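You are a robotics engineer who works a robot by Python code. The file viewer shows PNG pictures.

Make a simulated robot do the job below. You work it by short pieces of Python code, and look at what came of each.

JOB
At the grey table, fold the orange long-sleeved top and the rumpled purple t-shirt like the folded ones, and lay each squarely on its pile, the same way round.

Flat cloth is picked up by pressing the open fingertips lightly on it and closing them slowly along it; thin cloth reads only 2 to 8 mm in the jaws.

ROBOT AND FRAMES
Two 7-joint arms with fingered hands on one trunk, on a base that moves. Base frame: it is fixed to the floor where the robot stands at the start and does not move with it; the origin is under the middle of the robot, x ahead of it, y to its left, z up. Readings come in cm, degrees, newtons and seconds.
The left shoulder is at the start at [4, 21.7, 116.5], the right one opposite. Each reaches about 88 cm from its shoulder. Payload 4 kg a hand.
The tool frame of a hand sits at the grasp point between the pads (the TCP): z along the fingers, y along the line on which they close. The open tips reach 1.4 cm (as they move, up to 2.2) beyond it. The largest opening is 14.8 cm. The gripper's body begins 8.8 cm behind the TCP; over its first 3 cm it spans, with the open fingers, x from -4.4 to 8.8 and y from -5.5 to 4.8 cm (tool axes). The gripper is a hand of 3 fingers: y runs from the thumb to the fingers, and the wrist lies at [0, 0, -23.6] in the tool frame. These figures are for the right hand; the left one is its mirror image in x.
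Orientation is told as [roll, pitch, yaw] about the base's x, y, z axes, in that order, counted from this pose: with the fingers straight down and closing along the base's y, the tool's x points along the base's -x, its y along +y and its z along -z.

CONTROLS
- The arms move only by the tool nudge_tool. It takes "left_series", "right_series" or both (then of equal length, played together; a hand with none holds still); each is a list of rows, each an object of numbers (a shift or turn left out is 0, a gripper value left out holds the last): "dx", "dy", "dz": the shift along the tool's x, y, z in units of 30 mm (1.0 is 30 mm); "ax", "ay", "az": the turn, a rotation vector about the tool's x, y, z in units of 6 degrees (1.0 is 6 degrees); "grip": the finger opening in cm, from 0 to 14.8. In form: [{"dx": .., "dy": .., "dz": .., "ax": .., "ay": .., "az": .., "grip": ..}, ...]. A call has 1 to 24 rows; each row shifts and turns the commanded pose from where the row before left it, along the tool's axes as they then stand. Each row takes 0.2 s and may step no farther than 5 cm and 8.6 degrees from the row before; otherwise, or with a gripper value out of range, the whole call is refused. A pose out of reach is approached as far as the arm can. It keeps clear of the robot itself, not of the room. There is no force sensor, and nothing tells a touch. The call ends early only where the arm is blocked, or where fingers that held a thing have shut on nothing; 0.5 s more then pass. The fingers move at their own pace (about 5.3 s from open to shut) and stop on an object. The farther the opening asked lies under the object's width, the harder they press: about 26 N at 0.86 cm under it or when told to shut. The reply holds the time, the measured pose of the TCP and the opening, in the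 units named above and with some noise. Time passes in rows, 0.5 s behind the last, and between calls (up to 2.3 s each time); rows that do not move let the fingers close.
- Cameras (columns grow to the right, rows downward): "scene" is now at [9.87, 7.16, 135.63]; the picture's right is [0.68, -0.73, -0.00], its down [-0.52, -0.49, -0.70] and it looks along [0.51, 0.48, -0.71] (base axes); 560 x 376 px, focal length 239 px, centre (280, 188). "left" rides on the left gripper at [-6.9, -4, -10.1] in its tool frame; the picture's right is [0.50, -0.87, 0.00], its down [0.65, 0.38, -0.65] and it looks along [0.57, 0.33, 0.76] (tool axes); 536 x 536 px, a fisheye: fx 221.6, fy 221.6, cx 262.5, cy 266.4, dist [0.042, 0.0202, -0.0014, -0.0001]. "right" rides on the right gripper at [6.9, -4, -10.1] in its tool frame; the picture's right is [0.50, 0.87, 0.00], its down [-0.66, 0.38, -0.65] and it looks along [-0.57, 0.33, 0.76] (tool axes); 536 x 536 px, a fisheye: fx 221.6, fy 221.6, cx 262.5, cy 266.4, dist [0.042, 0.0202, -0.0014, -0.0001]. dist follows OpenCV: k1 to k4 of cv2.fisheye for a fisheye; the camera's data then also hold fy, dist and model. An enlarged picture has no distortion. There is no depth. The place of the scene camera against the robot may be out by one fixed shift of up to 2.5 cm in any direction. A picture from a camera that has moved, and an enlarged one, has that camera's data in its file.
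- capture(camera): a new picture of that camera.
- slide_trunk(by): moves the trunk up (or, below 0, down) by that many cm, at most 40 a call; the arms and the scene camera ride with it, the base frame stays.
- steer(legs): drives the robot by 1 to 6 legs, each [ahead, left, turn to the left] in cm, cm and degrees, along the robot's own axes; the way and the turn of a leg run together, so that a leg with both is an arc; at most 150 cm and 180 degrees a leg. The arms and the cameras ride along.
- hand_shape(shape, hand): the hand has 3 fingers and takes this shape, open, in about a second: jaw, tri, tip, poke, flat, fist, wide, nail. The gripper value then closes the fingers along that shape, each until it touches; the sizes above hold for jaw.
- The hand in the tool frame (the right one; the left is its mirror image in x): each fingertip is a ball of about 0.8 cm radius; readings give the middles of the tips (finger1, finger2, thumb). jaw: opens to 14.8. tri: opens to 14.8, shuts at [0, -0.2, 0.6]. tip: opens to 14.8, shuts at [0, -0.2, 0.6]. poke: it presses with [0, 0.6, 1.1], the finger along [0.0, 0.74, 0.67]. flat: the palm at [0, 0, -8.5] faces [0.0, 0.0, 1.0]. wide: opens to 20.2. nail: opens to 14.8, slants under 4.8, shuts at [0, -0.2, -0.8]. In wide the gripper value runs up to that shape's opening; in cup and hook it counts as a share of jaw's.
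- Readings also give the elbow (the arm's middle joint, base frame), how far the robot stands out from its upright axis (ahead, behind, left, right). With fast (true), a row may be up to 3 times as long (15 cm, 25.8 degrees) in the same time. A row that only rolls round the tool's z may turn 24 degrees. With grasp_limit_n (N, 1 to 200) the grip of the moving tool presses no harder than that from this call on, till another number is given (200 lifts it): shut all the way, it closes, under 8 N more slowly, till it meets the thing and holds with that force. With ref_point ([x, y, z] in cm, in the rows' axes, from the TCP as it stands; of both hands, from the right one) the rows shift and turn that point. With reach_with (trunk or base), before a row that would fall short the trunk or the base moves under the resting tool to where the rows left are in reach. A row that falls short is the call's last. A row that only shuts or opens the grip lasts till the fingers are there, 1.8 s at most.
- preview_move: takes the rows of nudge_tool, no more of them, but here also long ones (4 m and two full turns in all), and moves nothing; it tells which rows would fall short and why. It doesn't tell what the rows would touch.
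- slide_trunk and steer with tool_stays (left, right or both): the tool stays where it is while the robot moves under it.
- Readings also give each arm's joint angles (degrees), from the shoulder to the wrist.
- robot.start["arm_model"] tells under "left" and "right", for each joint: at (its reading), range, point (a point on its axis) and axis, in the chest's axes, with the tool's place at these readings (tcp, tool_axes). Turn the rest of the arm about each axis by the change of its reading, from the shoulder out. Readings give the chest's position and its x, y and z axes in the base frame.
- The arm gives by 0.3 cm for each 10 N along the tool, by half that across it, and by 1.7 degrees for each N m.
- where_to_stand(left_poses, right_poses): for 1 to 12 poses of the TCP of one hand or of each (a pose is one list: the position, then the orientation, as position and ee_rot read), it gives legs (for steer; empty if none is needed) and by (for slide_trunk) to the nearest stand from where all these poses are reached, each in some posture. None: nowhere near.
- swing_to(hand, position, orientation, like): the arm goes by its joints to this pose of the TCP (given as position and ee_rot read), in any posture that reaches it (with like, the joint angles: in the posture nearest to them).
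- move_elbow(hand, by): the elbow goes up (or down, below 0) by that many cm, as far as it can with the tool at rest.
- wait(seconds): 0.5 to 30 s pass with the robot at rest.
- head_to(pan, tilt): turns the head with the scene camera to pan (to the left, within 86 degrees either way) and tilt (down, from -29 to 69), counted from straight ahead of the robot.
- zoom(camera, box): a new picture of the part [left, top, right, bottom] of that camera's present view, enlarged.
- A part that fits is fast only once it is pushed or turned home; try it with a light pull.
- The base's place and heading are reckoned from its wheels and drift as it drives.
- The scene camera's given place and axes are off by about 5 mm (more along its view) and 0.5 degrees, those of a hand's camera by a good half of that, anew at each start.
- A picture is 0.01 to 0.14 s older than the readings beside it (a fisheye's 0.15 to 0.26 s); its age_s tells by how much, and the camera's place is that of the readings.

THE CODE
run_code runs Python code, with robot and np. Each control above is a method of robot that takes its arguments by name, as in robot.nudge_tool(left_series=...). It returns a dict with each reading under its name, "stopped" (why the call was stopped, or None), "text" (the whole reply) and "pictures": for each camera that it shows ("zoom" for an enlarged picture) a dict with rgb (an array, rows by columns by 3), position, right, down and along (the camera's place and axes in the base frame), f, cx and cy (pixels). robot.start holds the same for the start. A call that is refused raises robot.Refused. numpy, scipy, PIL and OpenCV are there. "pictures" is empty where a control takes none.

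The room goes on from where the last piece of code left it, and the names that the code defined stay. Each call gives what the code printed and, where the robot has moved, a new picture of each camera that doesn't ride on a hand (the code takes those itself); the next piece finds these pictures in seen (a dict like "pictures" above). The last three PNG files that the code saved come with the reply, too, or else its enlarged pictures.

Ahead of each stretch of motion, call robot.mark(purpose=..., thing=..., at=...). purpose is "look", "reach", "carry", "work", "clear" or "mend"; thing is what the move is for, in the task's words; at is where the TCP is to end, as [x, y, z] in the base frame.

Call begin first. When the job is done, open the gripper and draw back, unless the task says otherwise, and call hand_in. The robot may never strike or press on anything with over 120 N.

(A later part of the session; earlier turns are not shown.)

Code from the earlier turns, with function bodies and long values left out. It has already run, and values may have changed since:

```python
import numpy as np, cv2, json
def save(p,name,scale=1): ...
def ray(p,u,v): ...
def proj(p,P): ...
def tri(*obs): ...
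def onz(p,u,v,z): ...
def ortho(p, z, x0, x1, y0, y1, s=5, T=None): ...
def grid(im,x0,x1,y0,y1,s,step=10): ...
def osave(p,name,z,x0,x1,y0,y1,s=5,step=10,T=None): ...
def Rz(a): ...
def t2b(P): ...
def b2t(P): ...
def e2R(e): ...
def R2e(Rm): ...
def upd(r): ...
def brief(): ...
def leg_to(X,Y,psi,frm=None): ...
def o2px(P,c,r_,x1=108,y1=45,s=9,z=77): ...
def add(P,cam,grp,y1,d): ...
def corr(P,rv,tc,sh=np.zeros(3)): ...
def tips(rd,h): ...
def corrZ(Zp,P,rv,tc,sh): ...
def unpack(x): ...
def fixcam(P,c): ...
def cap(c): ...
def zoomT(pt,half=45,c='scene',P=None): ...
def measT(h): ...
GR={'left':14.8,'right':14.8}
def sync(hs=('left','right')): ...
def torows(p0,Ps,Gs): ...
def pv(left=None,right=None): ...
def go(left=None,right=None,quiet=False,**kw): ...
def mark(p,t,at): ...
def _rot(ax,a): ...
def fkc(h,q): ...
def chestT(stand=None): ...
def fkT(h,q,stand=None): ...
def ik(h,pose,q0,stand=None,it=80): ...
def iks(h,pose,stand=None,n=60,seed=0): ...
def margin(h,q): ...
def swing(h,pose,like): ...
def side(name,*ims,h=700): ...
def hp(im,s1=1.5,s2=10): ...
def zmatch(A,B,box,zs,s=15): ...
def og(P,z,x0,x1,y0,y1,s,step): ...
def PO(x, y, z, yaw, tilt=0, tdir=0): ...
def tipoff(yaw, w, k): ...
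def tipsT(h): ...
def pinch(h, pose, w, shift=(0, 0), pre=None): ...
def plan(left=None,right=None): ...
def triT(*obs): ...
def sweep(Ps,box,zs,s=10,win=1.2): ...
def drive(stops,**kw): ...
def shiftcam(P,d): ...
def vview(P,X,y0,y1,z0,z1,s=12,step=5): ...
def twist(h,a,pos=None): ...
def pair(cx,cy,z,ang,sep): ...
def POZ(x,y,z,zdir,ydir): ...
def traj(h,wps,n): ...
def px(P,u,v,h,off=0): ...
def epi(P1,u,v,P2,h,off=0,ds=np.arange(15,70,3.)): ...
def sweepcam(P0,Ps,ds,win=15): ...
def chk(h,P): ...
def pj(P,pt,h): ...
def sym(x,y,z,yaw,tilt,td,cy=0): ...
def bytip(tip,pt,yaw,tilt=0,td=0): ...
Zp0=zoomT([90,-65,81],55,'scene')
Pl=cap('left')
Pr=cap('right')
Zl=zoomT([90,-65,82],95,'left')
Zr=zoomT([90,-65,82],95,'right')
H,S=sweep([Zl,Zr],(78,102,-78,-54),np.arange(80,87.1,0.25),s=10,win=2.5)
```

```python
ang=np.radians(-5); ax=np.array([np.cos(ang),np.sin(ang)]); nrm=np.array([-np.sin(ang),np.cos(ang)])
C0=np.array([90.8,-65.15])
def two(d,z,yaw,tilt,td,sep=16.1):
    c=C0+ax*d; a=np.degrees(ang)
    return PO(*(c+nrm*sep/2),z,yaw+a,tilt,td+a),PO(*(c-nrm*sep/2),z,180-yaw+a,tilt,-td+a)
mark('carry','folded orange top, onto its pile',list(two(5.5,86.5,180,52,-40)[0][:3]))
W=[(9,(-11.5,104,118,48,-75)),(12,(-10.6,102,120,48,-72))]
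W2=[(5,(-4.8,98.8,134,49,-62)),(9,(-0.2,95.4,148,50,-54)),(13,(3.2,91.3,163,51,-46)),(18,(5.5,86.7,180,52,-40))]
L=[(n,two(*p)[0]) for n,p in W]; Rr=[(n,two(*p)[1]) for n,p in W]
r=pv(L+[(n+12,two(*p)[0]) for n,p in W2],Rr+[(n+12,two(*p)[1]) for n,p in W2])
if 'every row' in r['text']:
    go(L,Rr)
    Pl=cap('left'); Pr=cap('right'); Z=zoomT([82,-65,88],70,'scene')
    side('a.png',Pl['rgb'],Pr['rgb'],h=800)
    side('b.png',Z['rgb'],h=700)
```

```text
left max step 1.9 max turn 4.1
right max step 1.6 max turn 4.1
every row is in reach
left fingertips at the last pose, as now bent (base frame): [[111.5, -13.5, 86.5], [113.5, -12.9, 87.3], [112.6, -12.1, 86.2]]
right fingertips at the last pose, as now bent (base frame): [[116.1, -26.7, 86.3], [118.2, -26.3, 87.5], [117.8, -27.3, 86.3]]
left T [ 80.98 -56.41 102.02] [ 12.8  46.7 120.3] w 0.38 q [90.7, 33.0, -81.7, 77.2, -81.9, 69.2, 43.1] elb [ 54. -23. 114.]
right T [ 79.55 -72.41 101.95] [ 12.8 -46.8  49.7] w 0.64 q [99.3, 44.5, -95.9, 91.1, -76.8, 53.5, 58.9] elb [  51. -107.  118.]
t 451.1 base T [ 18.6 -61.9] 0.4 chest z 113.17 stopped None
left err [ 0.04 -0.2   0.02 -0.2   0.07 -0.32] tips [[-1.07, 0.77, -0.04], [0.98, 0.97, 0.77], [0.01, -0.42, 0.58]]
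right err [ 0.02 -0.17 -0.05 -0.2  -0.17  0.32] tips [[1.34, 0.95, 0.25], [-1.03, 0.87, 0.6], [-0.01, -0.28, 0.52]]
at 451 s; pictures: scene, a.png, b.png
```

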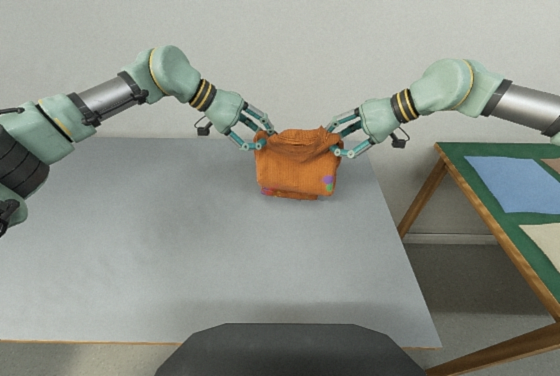

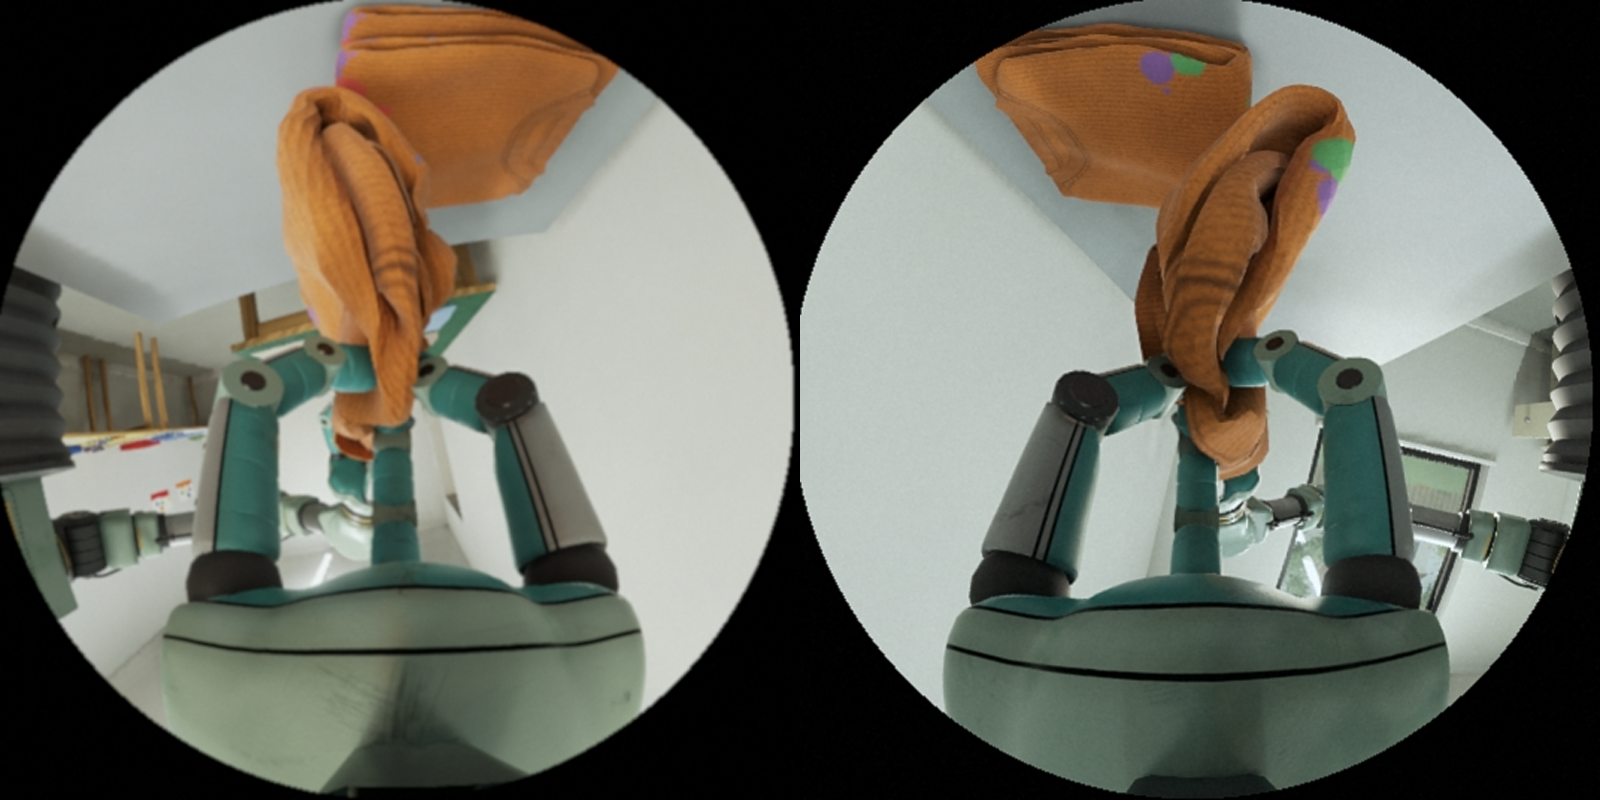

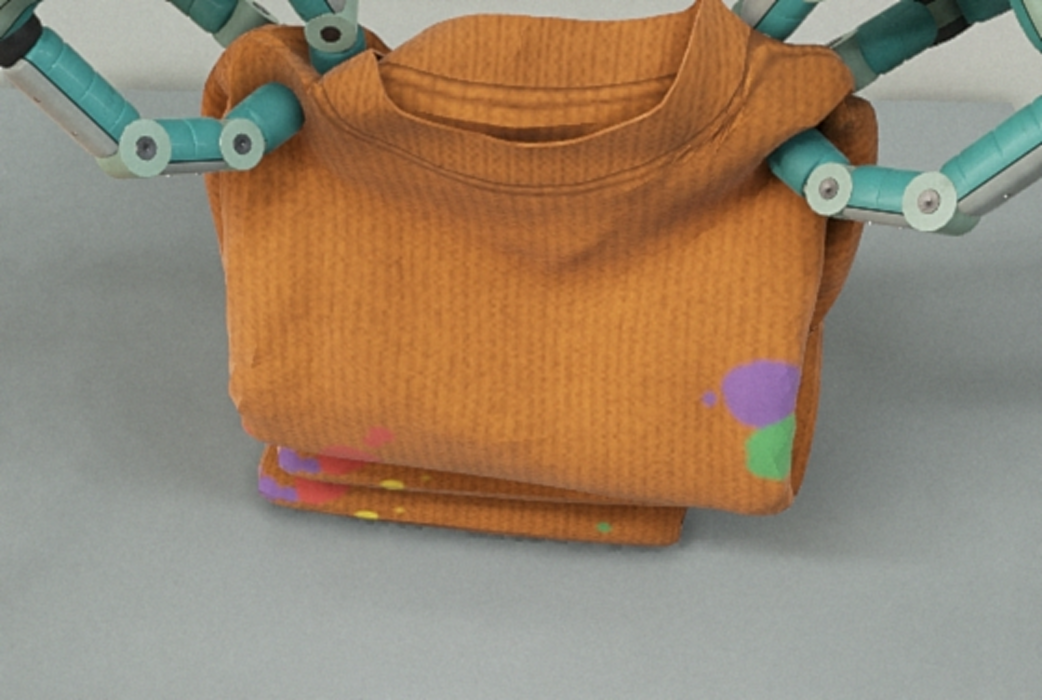

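```python
Zl=zoomT([81,-56,86],70,'left'); Zr=zoomT([79,-74,86],70,'right')
side('a.png',Zl['rgb'],Zr['rgb'],h=800)
print('green',triT(px(Pr,535,157,800),px(Z,775,450,700)))
print('purple',triT(px(Pr,527,195,800),px(Z,770,395,700)))
print('R corner',triT(px(Pr,510,90,800),px(Z,790,505,700)))
print('L corner',triT(px(Pl,320,92,800),px(Z,243,425,700)))
print('pile red',triT(px(Pl,350,85,800),px(Z,342,462,700)))
for n,(u,v) in {'pile top green':(0,0),'low green':(603,527),'low yellow':(366,515),'top yellow':(391,484)}.items():
    if u: print(n,[b2t(onz(Z,u*376/700,v*376/700,z)).round(1) for z in ([80.1] if 'low' in n else [82.5])])
```

```text
green (array([ 74.8, -73. ,  90.4]), [0.22, 0.22])
purple (array([ 75.1, -72.6,  92.7]), [0.08, 0.08])
R corner (array([ 76.2, -74.1,  86.6]), [0.54, 0.54])
L corner (array([ 80.3, -54.6,  86.5]), [0.76, 0.76])
pile red (array([ 82.5, -58.1,  82. ]), [0.46, 0.46])
low green [array([ 80.3, -68.5,  80.1])]
low yellow [array([ 80.8, -58.8,  80.1])]
top yellow [array([ 82.6, -59.8,  80.1])]
at 454 s; pictures: a.png
```

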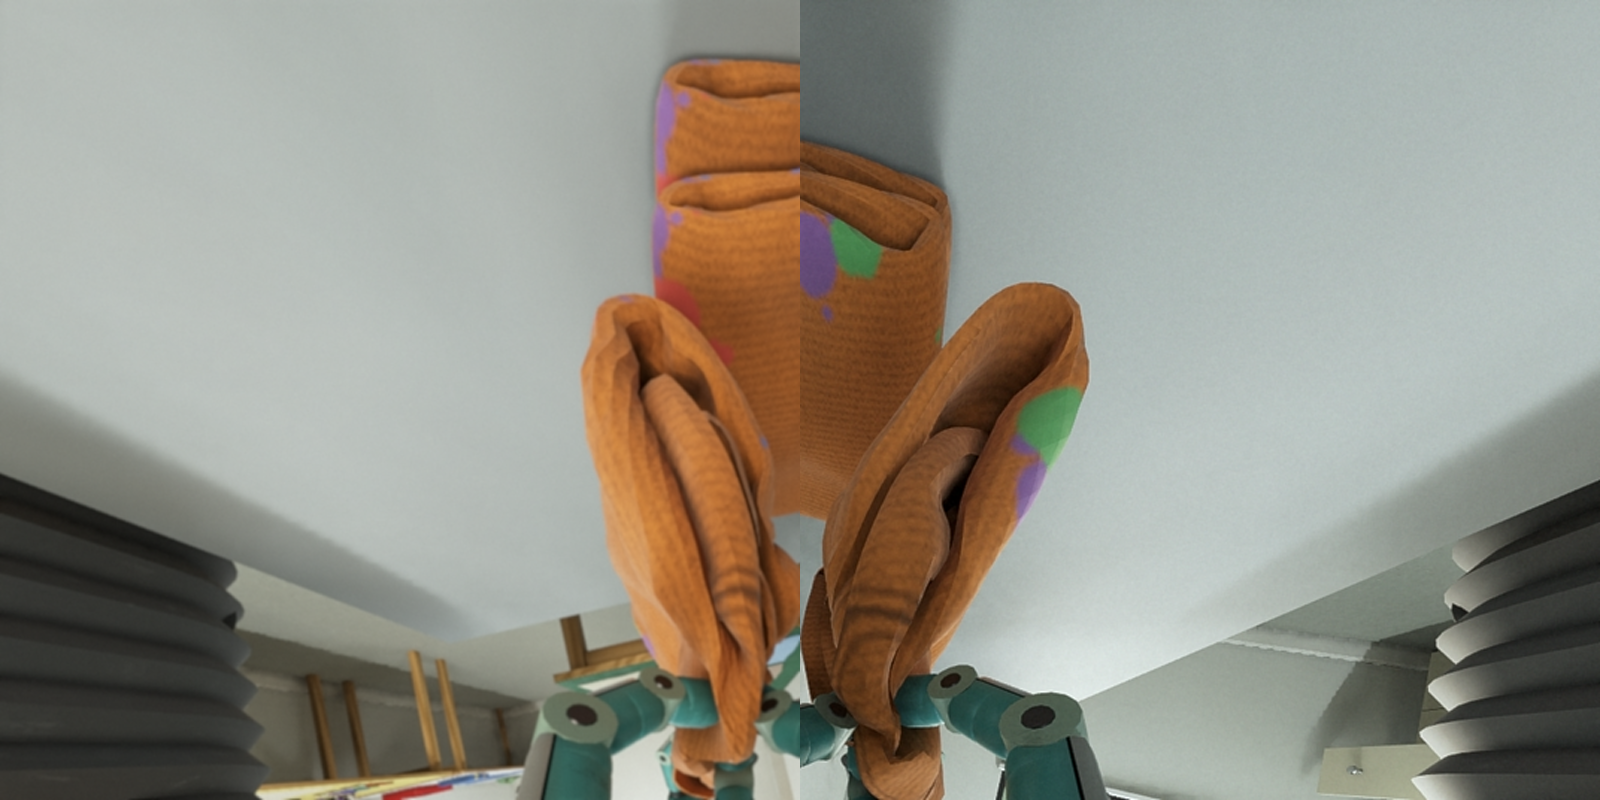

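```python
def adj(P,dx): P=list(P); P[0]+=dx; return P
W2=[(4,(-9.3,99.9,124,48,-70),1.6),(8,(-4.8,97.4,136,49,-62),0.8),(12,(-0.2,94.4,149,50,-54),0.3),(16,(3.2,90.8,163,51,-46),0),(21,(5.5,86.7,180,52,-40),0)]
L=[(n,two(*p)[0]) for n,p,dx in W2]; Rr=[(n,adj(two(*p)[1],dx)) for n,p,dx in W2]
r=pv(L,Rr)
if 'every row' in r['text']:
    go(L,Rr)
    Pl=cap('left'); Pr=cap('right'); Z=zoomT([90,-65,85],55,'scene')
    Zl=zoomT([90,-57,84],110,'left'); Zr=zoomT([89,-73,84],110,'right')
    side('a.png',Zl['rgb'],Zr['rgb'],h=800)
    side('b.png',Z['rgb'],h=700)
```

```text
left max step 1.5 max turn 4.1
right max step 1.3 max turn 4.1
every row is in reach
left fingertips at the last pose, as now bent (base frame): [[111.5, -13.5, 86.5], [113.5, -12.9, 87.3], [112.6, -12.1, 86.2]]
right fingertips at the last pose, as now bent (base frame): [[116.1, -26.7, 86.4], [118.2, -26.3, 87.5], [117.8, -27.3, 86.3]]
left T [ 97.03 -57.72  86.75] [  39.2   37.  -171.4] w 0.36 q [77.1, 13.6, -82.3, 42.5, -89.3, 40.9, 89.4] elb [ 58. -34. 105.]
right T [ 95.57 -73.74  86.72] [ 39.6 -37.4 -18.7] w 0.64 q [87.1, 27.2, -109.0, 63.2, -90.6, 21.1, 127.2] elb [ 57. -97. 110.]
t 459.3 base T [ 18.6 -61.9] 0.4 chest z 112.97 stopped None
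left err [ 0.05 -0.11  0.05 -0.25 -0.13 -0.13] tips [[-1.2, 0.65, -0.1], [0.8, 1.02, 0.76], [0.01, -0.42, 0.58]]
right err [-0.   -0.1   0.02  0.15 -0.27  0.03] tips [[1.31, 0.84, 0.13], [-1.06, 0.96, 0.7], [-0.01, -0.28, 0.52]]
at 460 s; pictures: scene, a.png, b.png
```

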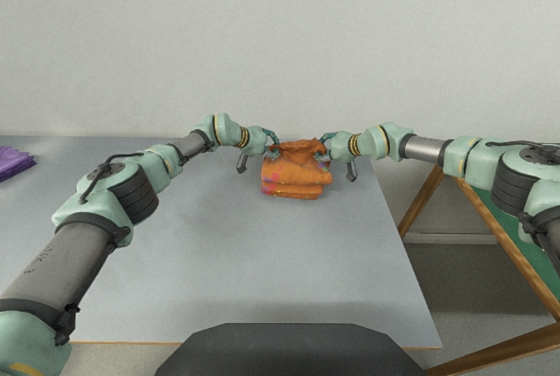

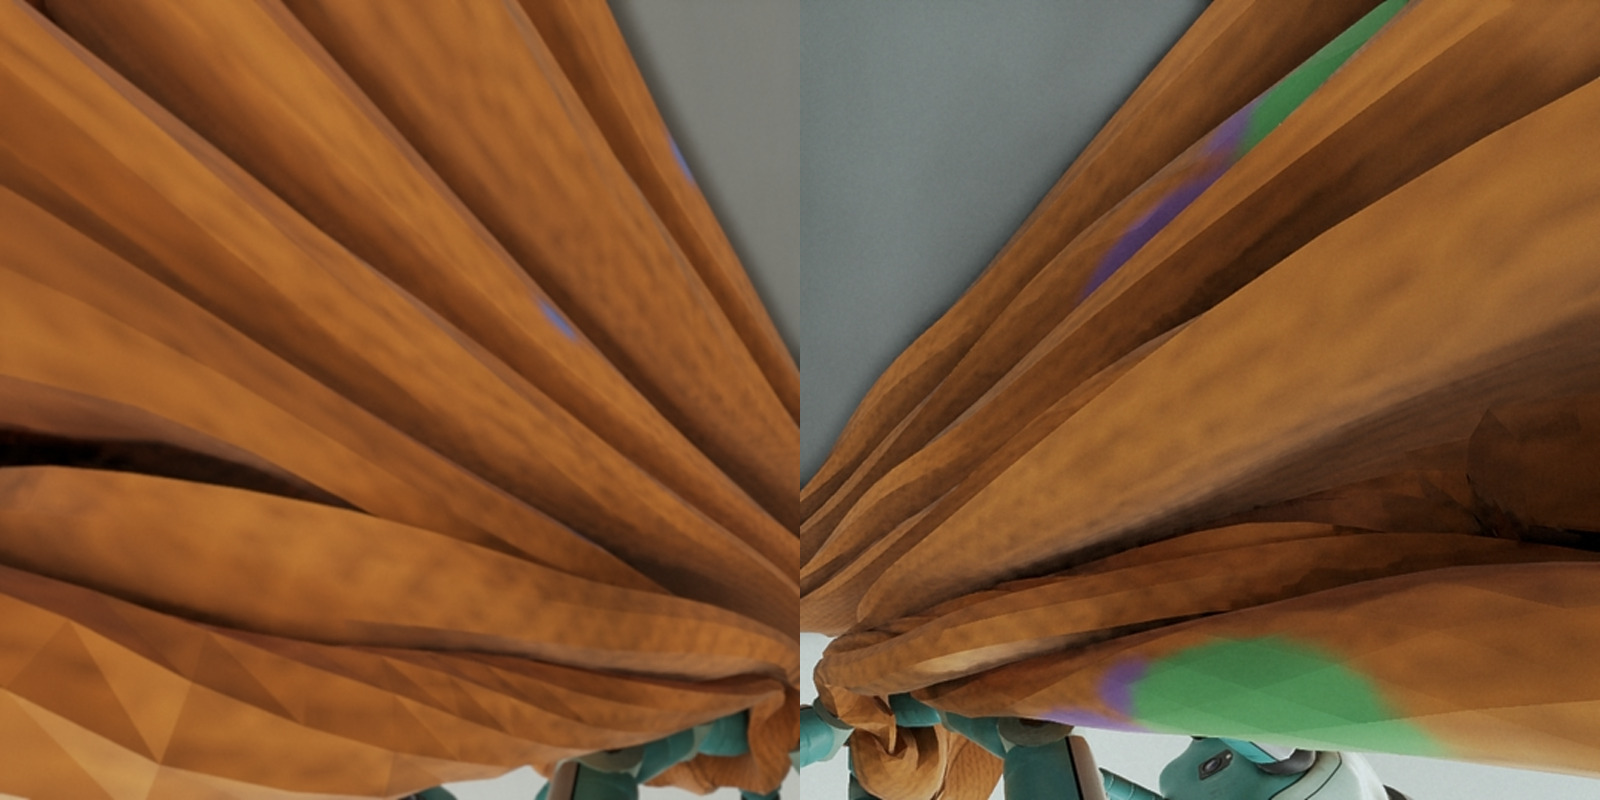

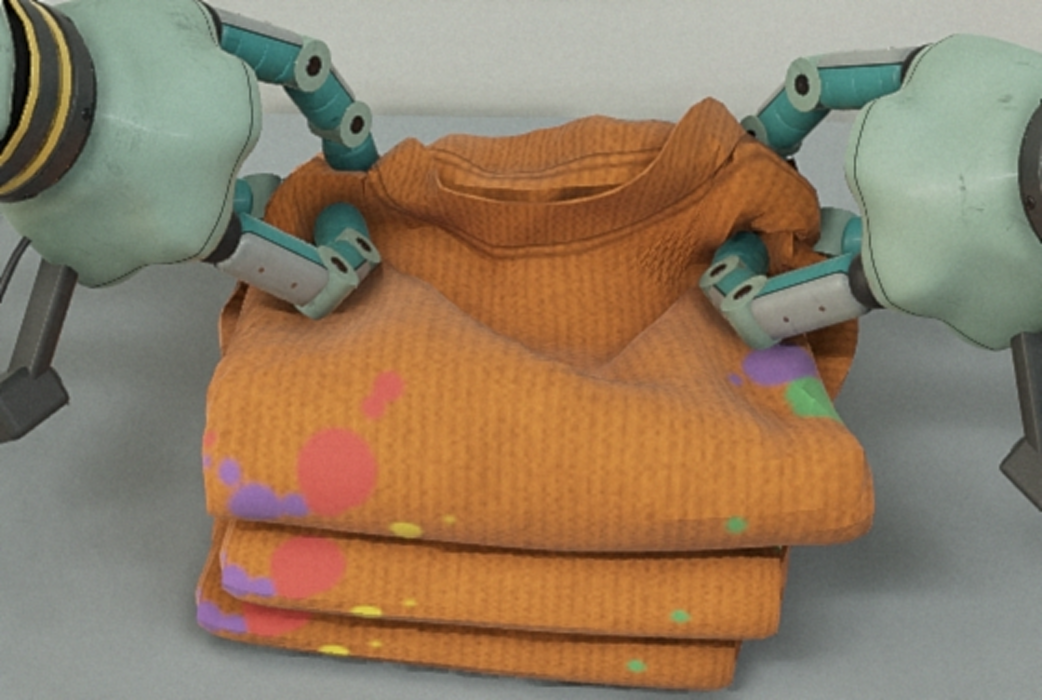

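```python
def oz(P,u,v,h,z): k=np.asarray(P['rgb']).shape[0]/h; return b2t(onz(P,u*k,v*k,z)).round(1)
print('green', oz(Z,637,665,700,80.1), oz(Z,680,617,700,82.9), [oz(Z,736,524,700,z) for z in (85,85.7,86.4)])
print('yellow', oz(Z,333,650,700,79.6), oz(Z,366,611,700,82.3), [oz(Z,405,529,700,z) for z in (84.5,85.2,86)])
print('R corner', oz(Z,778,610,700,82.9), [oz(Z,873,500,700,z) for z in (85,86)])
print('L corner', oz(Z,221,570,700,82.9), [oz(Z,206,480,700,z) for z in (85,86)])
side('a.png',Pl['rgb'],Pr['rgb'],h=800)
```

```text
green [ 80.3 -68.5  80.1] [ 79.8 -69.6  82.9] [array([ 81.8, -71.3,  85. ]), array([ 81.1, -71.1,  85.7]), array([ 80.4, -71. ,  86.4])]
yellow [ 81.3 -58.8  79.6] [ 80.5 -59.8  82.3] [array([ 81.9, -61. ,  84.5]), array([ 81.2, -61. ,  85.2]), array([ 80.4, -61. ,  86. ])]
R corner [ 80.2 -72.7  82.9] [array([ 83. , -75.7,  85. ]), array([ 81.9, -75.4,  86. ])]
L corner [ 81.6 -55.2  82.9] [array([ 83.5, -54.7,  85. ]), array([ 82.4, -54.8,  86. ])]
at 460 s; pictures: a.png
```

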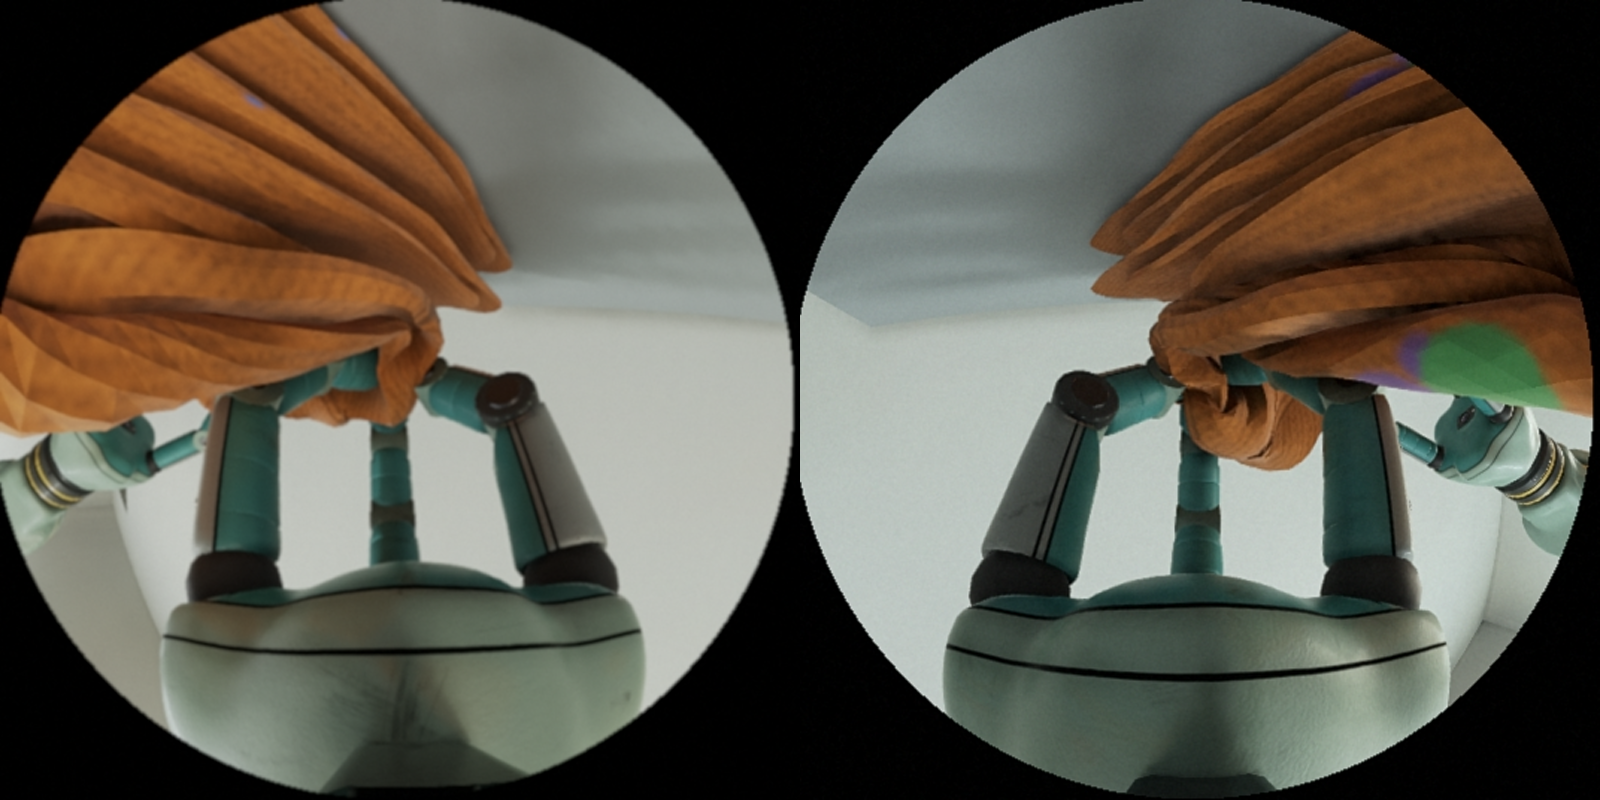

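```python
def tipsat(P,w):
    r=0.8+0.5*w; T=np.array([[r*0.866,r/2,0.6],[-r*0.866,r/2,0.6],[0,-r,0.6]])
    return (np.array(P[:3])+T@e2R(P[3:]).T).round(1)
C0=np.array([90.8,-64.4])
for w,z in [(0.5,86.7),(3,87.2),(5,88)]:
    a,b=two(5.2,z,180,52,-40); print(w,z,tipsat(a,w).tolist(),tipsat(b,w).tolist())
```

```text
0.5 86.7 [[97.6, -57.5, 87.1], [96.2, -57.7, 86.0], [97.3, -56.3, 85.8]] [[94.9, -71.9, 86.0], [96.3, -72.4, 87.1], [95.8, -73.5, 85.8]]
3 87.2 [[98.3, -57.9, 88.6], [95.1, -58.4, 86.2], [97.6, -55.3, 85.7]] [[94.0, -71.1, 86.2], [97.0, -72.1, 88.6], [95.9, -74.6, 85.7]]
5 88 [[98.8, -58.2, 90.2], [94.3, -58.9, 86.7], [97.9, -54.5, 86.0]] [[93.3, -70.5, 86.7], [97.6, -71.9, 90.2], [96.0, -75.4, 86.0]]
at 460 s; pictures: none, as the robot has not moved
```

```python
mark('clear','folded orange top',[90,-46,96])
W3=[(3,(5.3,86.3,180,52,-40,16.3),0),(4,(5.3,86.3,180,52,-40,16.3),5.0),(12,(5.4,87.8,180,52,-40,17.2),5.0),(17,(4.5,90.5,180,48,-42,25),5.0),(23,(-3,97,175,38,-50,42),5.0)]
L=[(n,two(*p)[0],g) for n,p,g in W3]; Rr=[(n,two(*p)[1],g) for n,p,g in W3]
r=pv(L,Rr)
if 'every row' in r['text']:
    go(L,Rr)
    Z=zoomT([90,-65,85],45,'scene')
    Zl=zoomT([90,-64,84],110,'left'); Zr=zoomT([90,-66,84],110,'right')
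    side('a.png',Zl['rgb'],Zr['rgb'],h=800)
    side('b.png',Z['rgb'],h=700)
```

```text
left max step 3.0 max turn 2.7
right max step 3.0 max turn 2.7
every row is in reach
left fingertips at the last pose, as now bent (base frame): [[98.6, -3.3, 96.9], [100.7, -3.1, 97.2], [99.8, -2.1, 96.4]]
right fingertips at the last pose, as now bent (base frame): [[112.0, -41.6, 96.7], [114.2, -40.4, 97.4], [113.7, -41.7, 96.5]]
left T [ 89.66 -43.3   97.1 ] [ 28.9  25.7 177. ] w 5.26 q [92.6, 33.4, -89.2, 59.1, -88.4, 70.9, 80.7] elb [ 54. -22. 115.]
right T [ 85.9  -85.17  97.07] [ 28.9 -25.8  -6.9] w 5.06 q [104.1, 45.8, -109.2, 79.5, -82.1, 53.7, 102.9] elb [  50. -108.  119.]
t 466.4 base T [ 18.6 -61.9] 0.4 chest z 112.97 stopped None
left err [ 0.02 -0.08  0.1  -0.02 -0.11  0.24] tips [[-2.92, 1.71, 0.56], [2.88, 1.7, 0.47], [0.02, -3.37, 0.56]]
right err [-0.08 -0.11  0.07 -0.02  0.01 -0.14] tips [[2.77, 1.64, 0.59], [-2.94, 1.7, 0.63], [-0.01, -3.41, 0.62]]
at 466 s; pictures: scene, a.png, b.png
```

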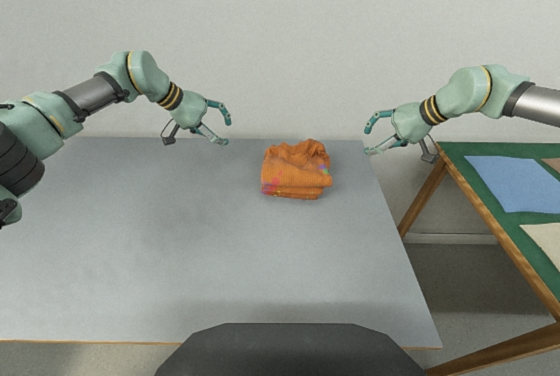

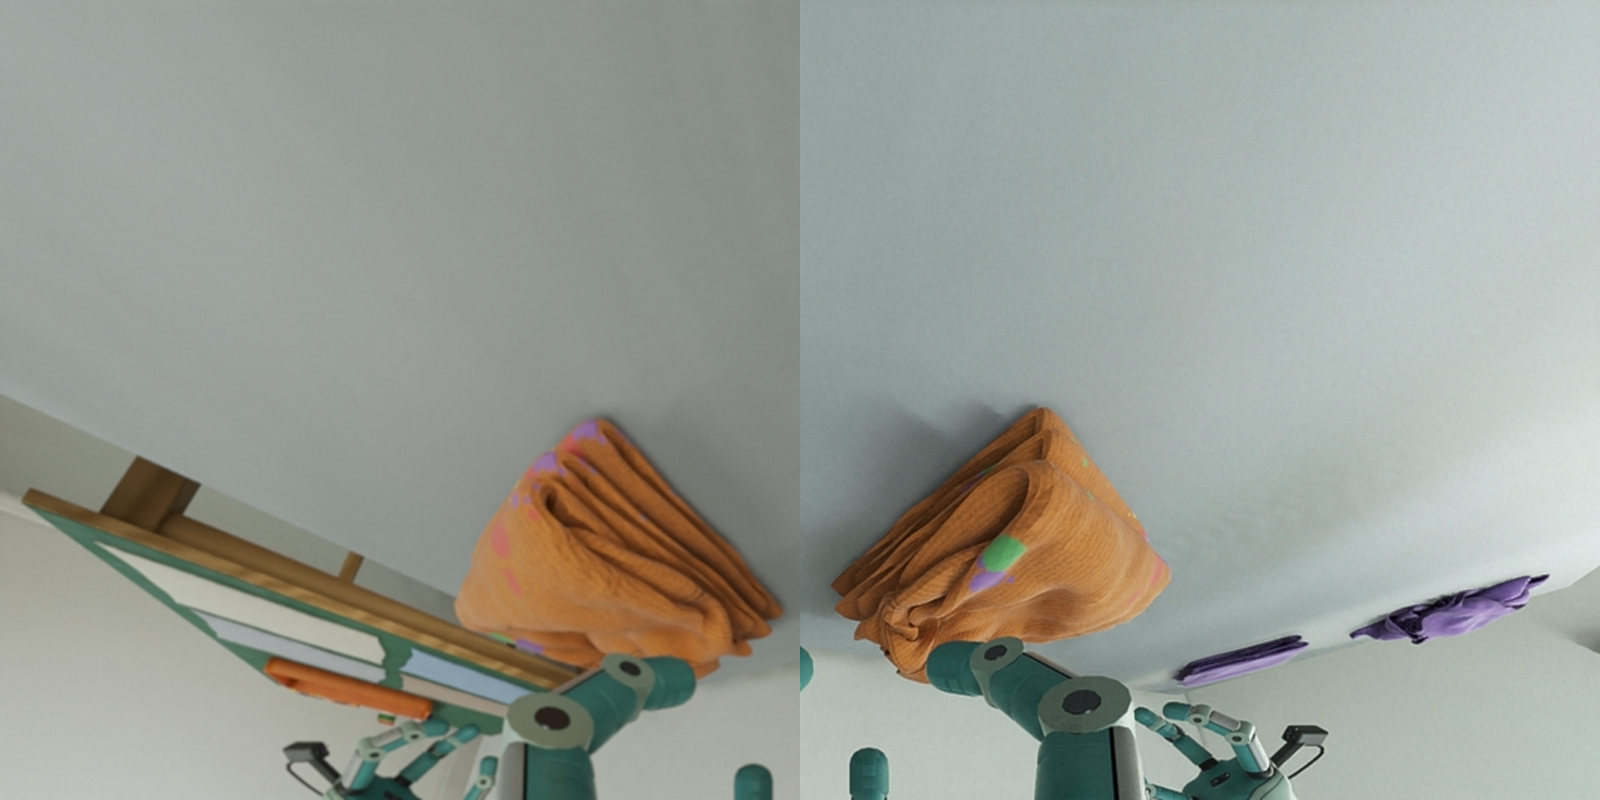

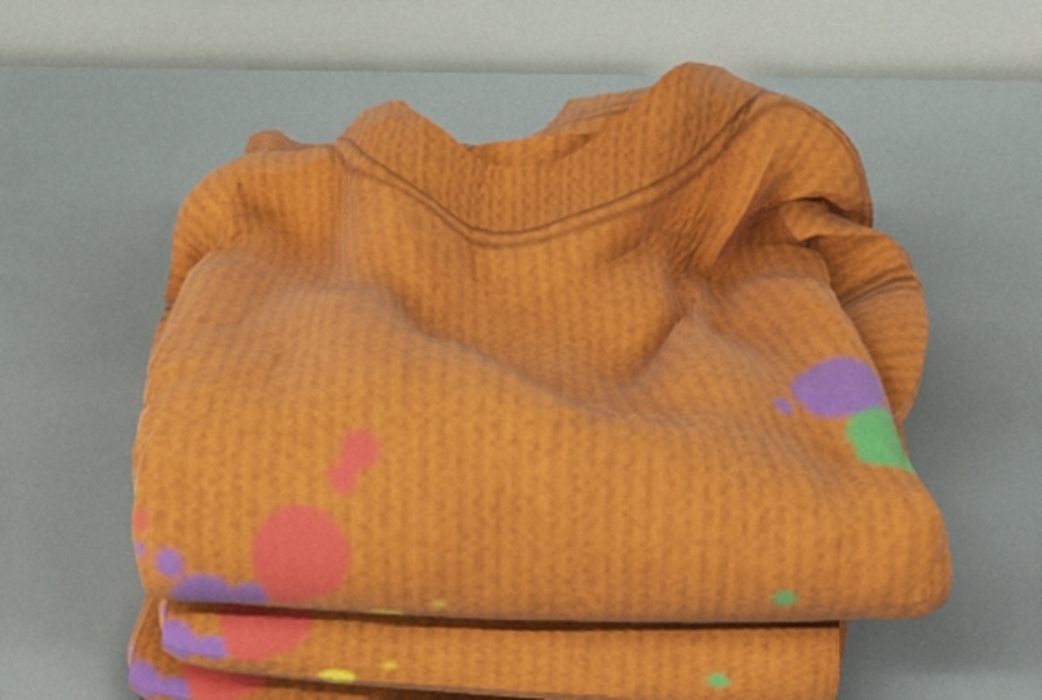

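```python
Zl=zoomT([92,-62,85],55,'left'); Zr=zoomT([91,-68,85],60,'right')
side('a.png',Zl['rgb'],Zr['rgb'],h=800)
H,S=sweep([Z,Zp0],(78,104,-78,-52),np.arange(82,92.1,0.25),s=10,win=2.5)
H1,S1=sweep([Z,Zr],(78,104,-78,-52),np.arange(82,92.1,0.25),s=10,win=2.5)
H2,S2=sweep([Z,Zl],(78,104,-78,-52),np.arange(82,92.1,0.25),s=10,win=2.5)
Hb=np.where(S1>S2,H1,H2); Sb=np.maximum(S1,S2)
print(np.where(Sb>0.45,Hb,0)[10::20,10::20].round(1))
side('b.png',og(Z,87,76,106,-80,-50,26,2),h=780)
```

```text
[[90.8 91.  91.2 91.2 91.5 91.5 91.5 91.8 91.8 91.8 91.8 92.  91.8]
 [90.8 91.  91.2 91.2 91.5 91.5 91.8 91.8 92.  92.  92.  92.   0. ]
 [90.8 91.  91.  91.2 91.5 91.5 91.8 91.8 92.  92.  92.  92.   0. ]
 [90.8 91.  91.  91.2 91.5 91.5 91.5 91.8 91.8 92.  92.   0.   0. ]
 [ 0.  91.  91.2 91.2 91.5 91.5 91.8 91.8 92.  92.  92.   0.   0. ]
 [ 0.   0.   0.   0.   0.   0.   0.   0.   0.   0.   0.   0.   0. ]
 [82.8  0.   0.   0.   0.   0.   0.   0.   0.   0.   0.   0.   0. ]
 [82.8  0.   0.   0.   0.   0.   0.   0.   0.   0.  87.5 83.8  0. ]
 [ 0.   0.   0.   0.   0.   0.   0.   0.   0.   0.   0.  83.8 90.5]
 [ 0.   0.   0.   0.   0.   0.   0.   0.   0.   0.   0.  84.  90.5]
 [ 0.   0.   0.   0.   0.   0.   0.   0.   0.   0.   0.   0.  89.5]
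 [ 0.   0.   0.   0.   0.   0.   0.   0.   0.   0.   0.   0.   0. ]
 [ 0.   0.   0.   0.   0.   0.   0.  82.   0.   0.   0.   0.   0. ]]
at 466 s; pictures: a.png, b.png
```

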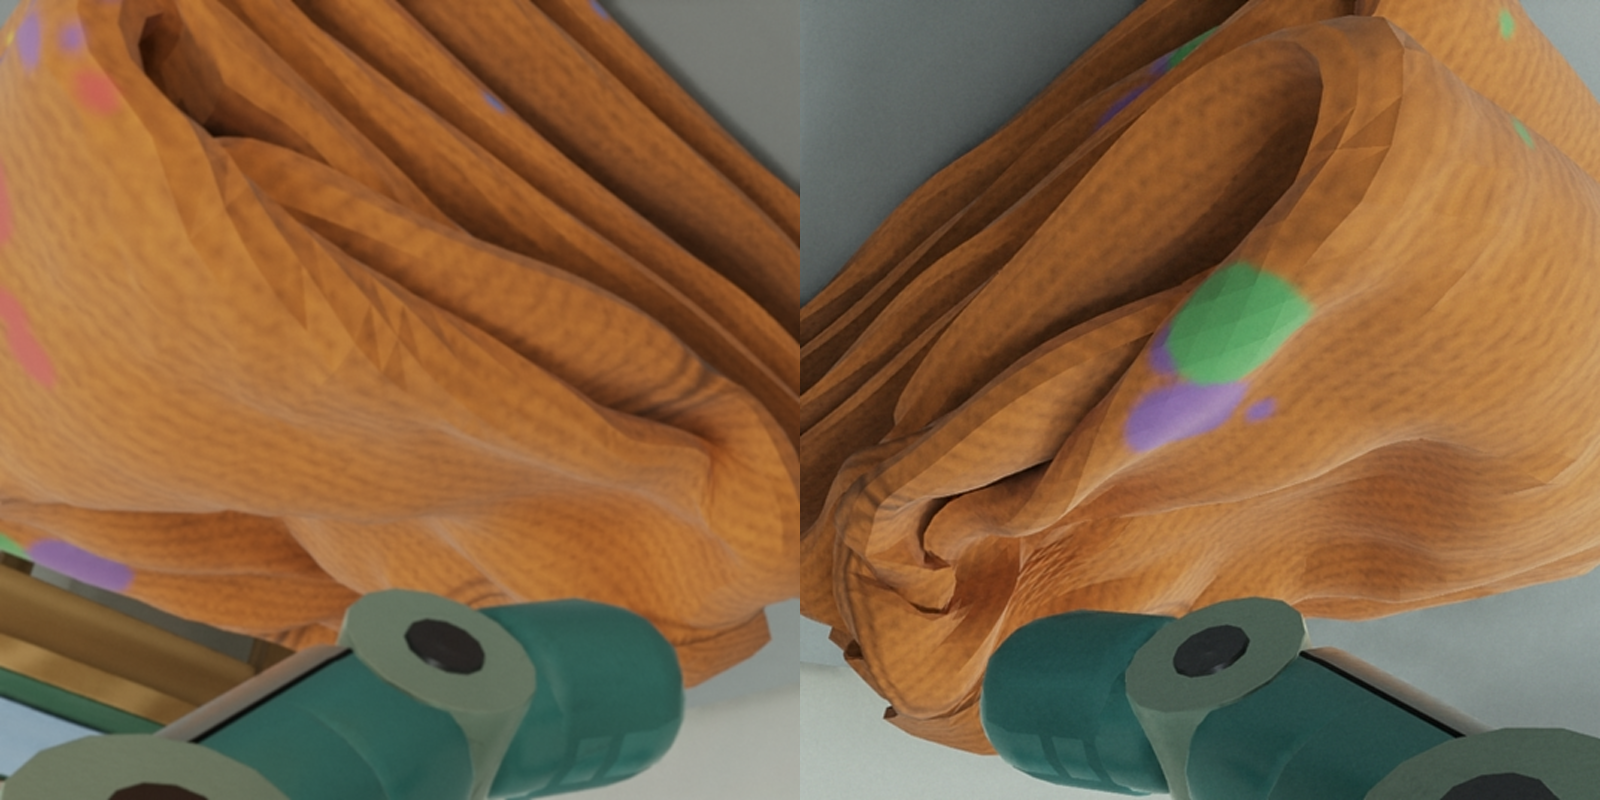

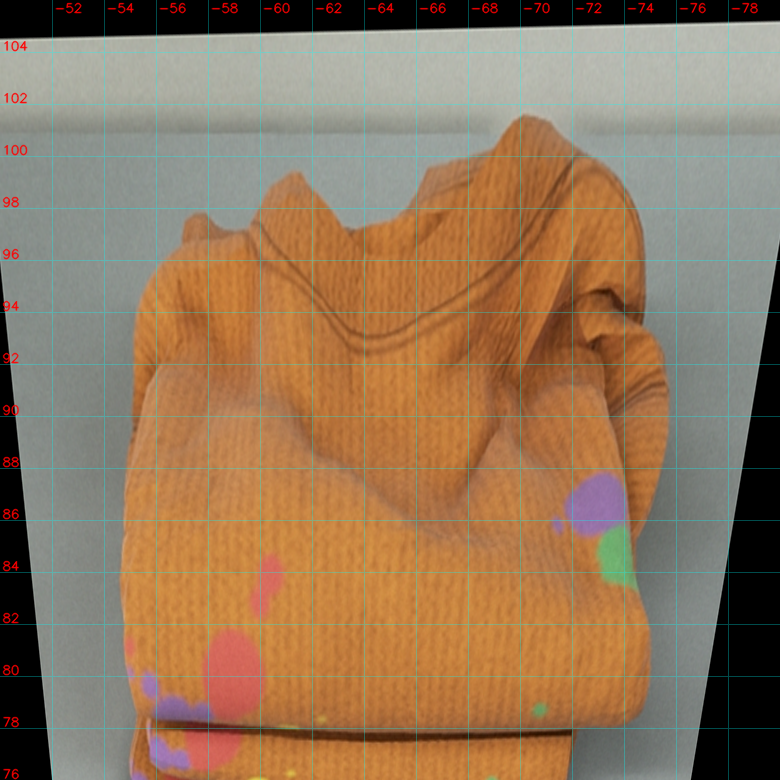

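```python
for n,a,b in [('purple',(840,385),(385,415)),('green',(880,440),(435,325)),('small purple',(783,406),(461,409)),('green dot',(784,598),(722,133)),('R seam',(905,280),(65,500)),('pucker',(812,205),(135,560)),('R collar corner',(690,65),(85,715)),('R collar seam',(757,95),(95,690))]:
    print(n,triT(px(Z,*a,700),px(Zr,*b,800)))
for n,a,b in [('L collar',(392,102),(769,640)),('small red',(355,455),(28,340)),('L pucker',(235,200),(710,450))]:
    print(n,triT(px(Z,*a,700),px(Zl,*b,800)))
```

```text
purple (array([ 86.5, -72.9,  87.5]), [0.29, 0.29])
green (array([ 84.7, -73.8,  87.2]), [0.26, 0.26])
small purple (array([ 85.8, -71.4,  87.4]), [0.33, 0.33])
green dot (array([ 80.5, -71. ,  85.7]), [0.36, 0.36])
R seam (array([ 93. , -75.8,  85.9]), [0.32, 0.32])
pucker (array([ 94.1, -73.1,  87. ]), [0.21, 0.21])
R collar corner (array([100.2, -70.1,  87.9]), [0.15, 0.15])
R collar seam (array([ 97.8, -71.7,  88.4]), [0.05, 0.05])
L collar (array([101.7, -61.3,  85.3]), [0.03, 0.03])
small red (array([ 83.2, -60.4,  87.8]), [0.34, 0.34])
L pucker (array([ 95.7, -56.6,  85.1]), [0.74, 0.74])
at 466 s; pictures: none, as the robot has not moved
```

```python
mark('work','folded orange top, smooth the right shoulder',[98.8,-72,86.5])
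Rr=[(1,PO(86.5,-84,96.7,-5,39,43),0),(9,PO(94.5,-71.5,91.8,0,45,30),0),(12,PO(96.2,-71.4,89.2,0,45,30),0),(18,PO(98.7,-71.9,86.3,0,45,30),0),(19,PO(98.7,-71.9,86.3,0,45,30),0),(23,PO(98.2,-72.3,91.5,0,45,30),0),(28,PO(90,-80,97,0,40,35),0)]
r=pv(None,Rr)
if 'every row' in r['text']:
    go(None,Rr); GR['right']=0
    Z=zoomT([90,-65,85],45,'scene')
    Zl=zoomT([92,-62,85],70,'left'); Zr=zoomT([91,-68,85],70,'right')
    side('a.png',Zl['rgb'],Zr['rgb'],h=800)
    side('b.png',Z['rgb'],h=700)
```

```text
right max step 3.5 max turn 4.8
every row is in reach
right fingertips at the last pose, as now bent (base frame): [[112.3, -34.6, 95.7], [116.8, -33.1, 98.7], [116.9, -37.8, 95.4]]
left T [ 89.66 -43.27  97.05] [ 28.9  25.7 177. ] w 5.26 q [92.4, 33.4, -89.2, 59.1, -88.4, 70.7, 80.8] elb [ 54. -22. 115.]
right T [ 89.96 -80.12  97.01] [ 25.6 -31.9  -7.3] w 0.06 q [103.7, 37.2, -111.1, 77.0, -91.2, 46.5, 116.4] elb [  53. -103.  120.]
t 473.6 base T [ 18.6 -61.9] 0.4 chest z 113.15 stopped None
right err [-0.04 -0.12  0.01 -0.1  -0.13  0.13] tips [[0.75, 0.49, 0.63], [-0.64, 0.44, 0.52], [0.01, -0.63, 0.5]]
at 474 s; pictures: scene, a.png, b.png
```

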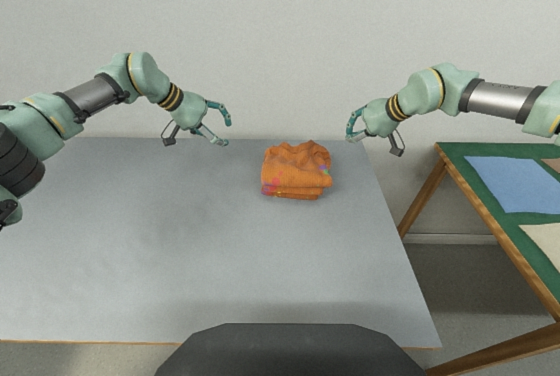

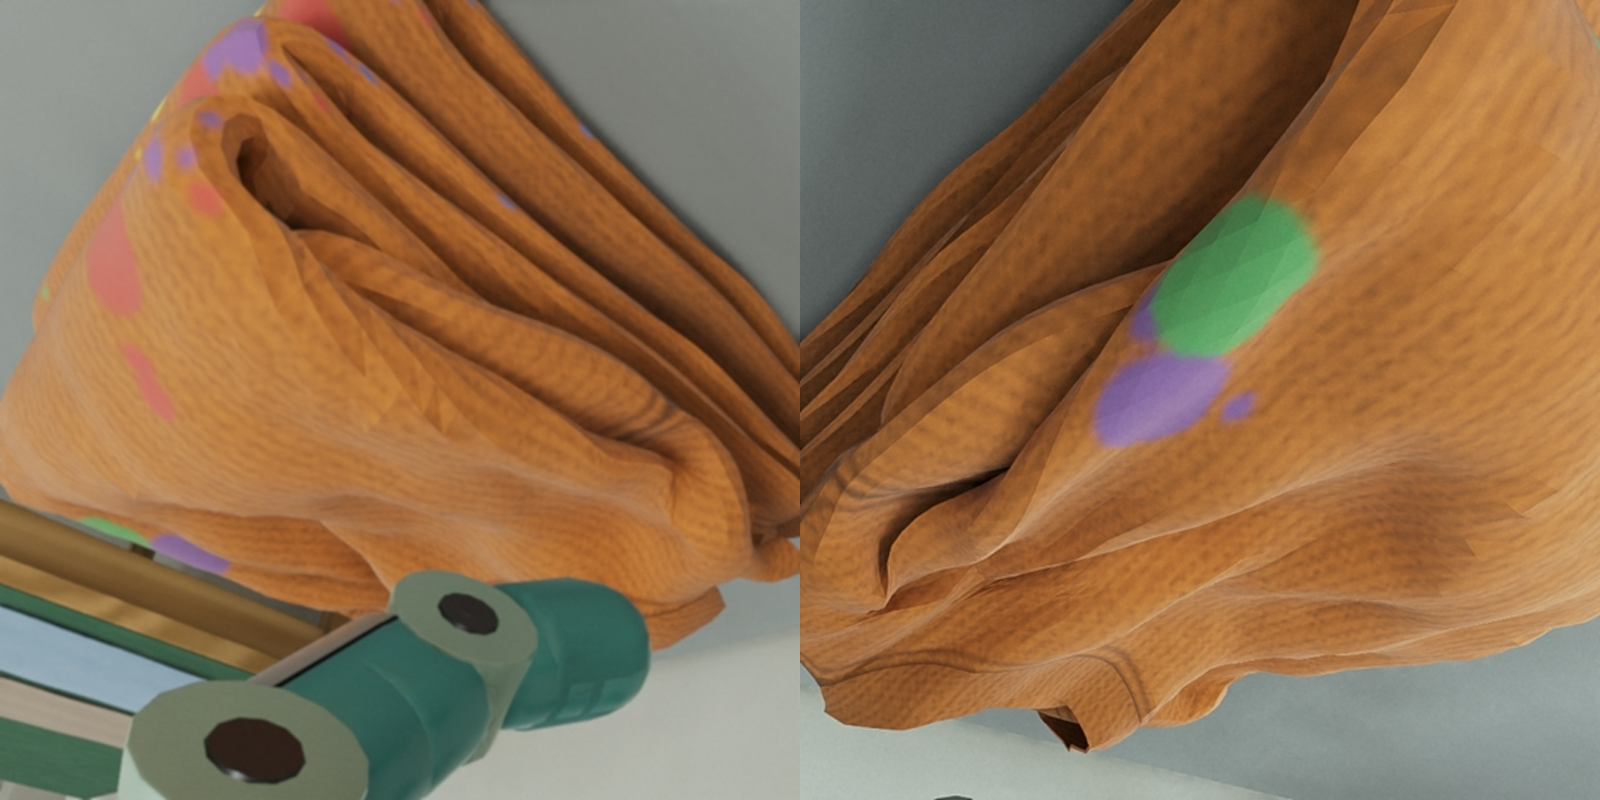

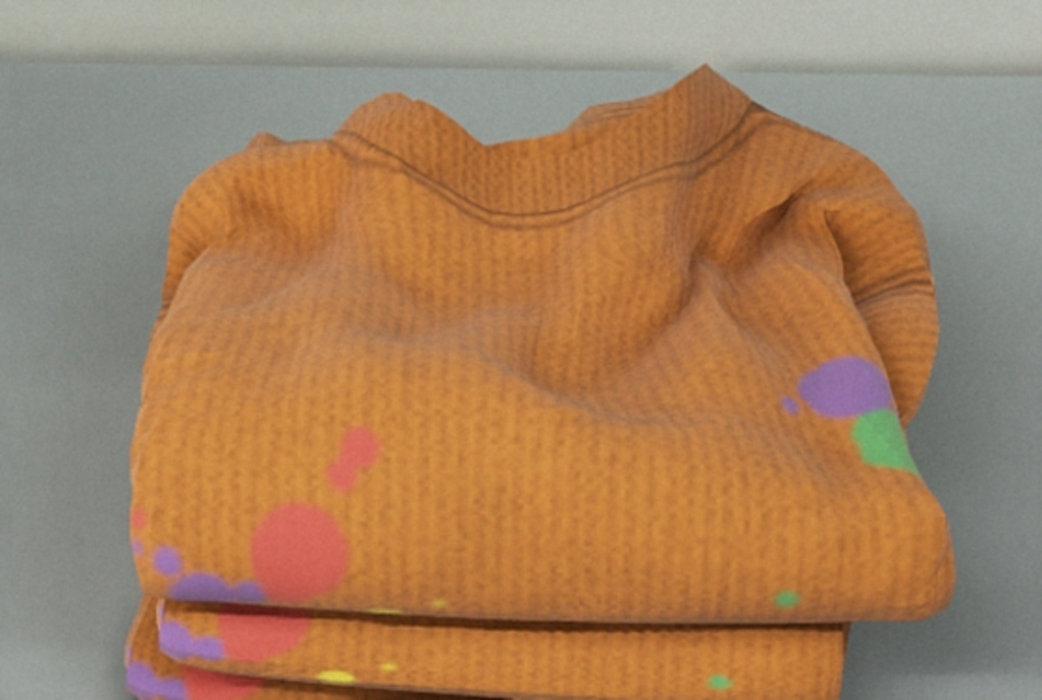

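```python
Pr=cap('right')
side('b.png',Pr['rgb'],h=800)
mark('reach','rumpled purple t-shirt',[60,52,95])
drive([(17.6,22,0)])
Ps=cap('scene'); Pl=cap('left'); Pr=cap('right')
side('a.png',Pl['rgb'],Pr['rgb'],h=800)
Zh=zoomT([58,58,80],60,'scene')
side('c.png',Zh['rgb'],h=800)
```

```text
left T [88.47 37.86 97.06] [ 29.   25.7 176.7] w 5.26 q [92.4, 33.4, -89.2, 59.2, -88.4, 70.7, 80.8] elb [ 53.  59. 115.]
right T [88.55  1.   97.1 ] [ 25.8 -31.9  -7.7] w 0.0 q [103.7, 37.3, -111.0, 77.0, -91.0, 46.6, 116.2] elb [ 52. -22. 120.]
t 478.6 base T [17.6 19.4] 0.3 chest z 113.15 stopped None
at 479 s; pictures: scene, b.png, a.png, c.png
```

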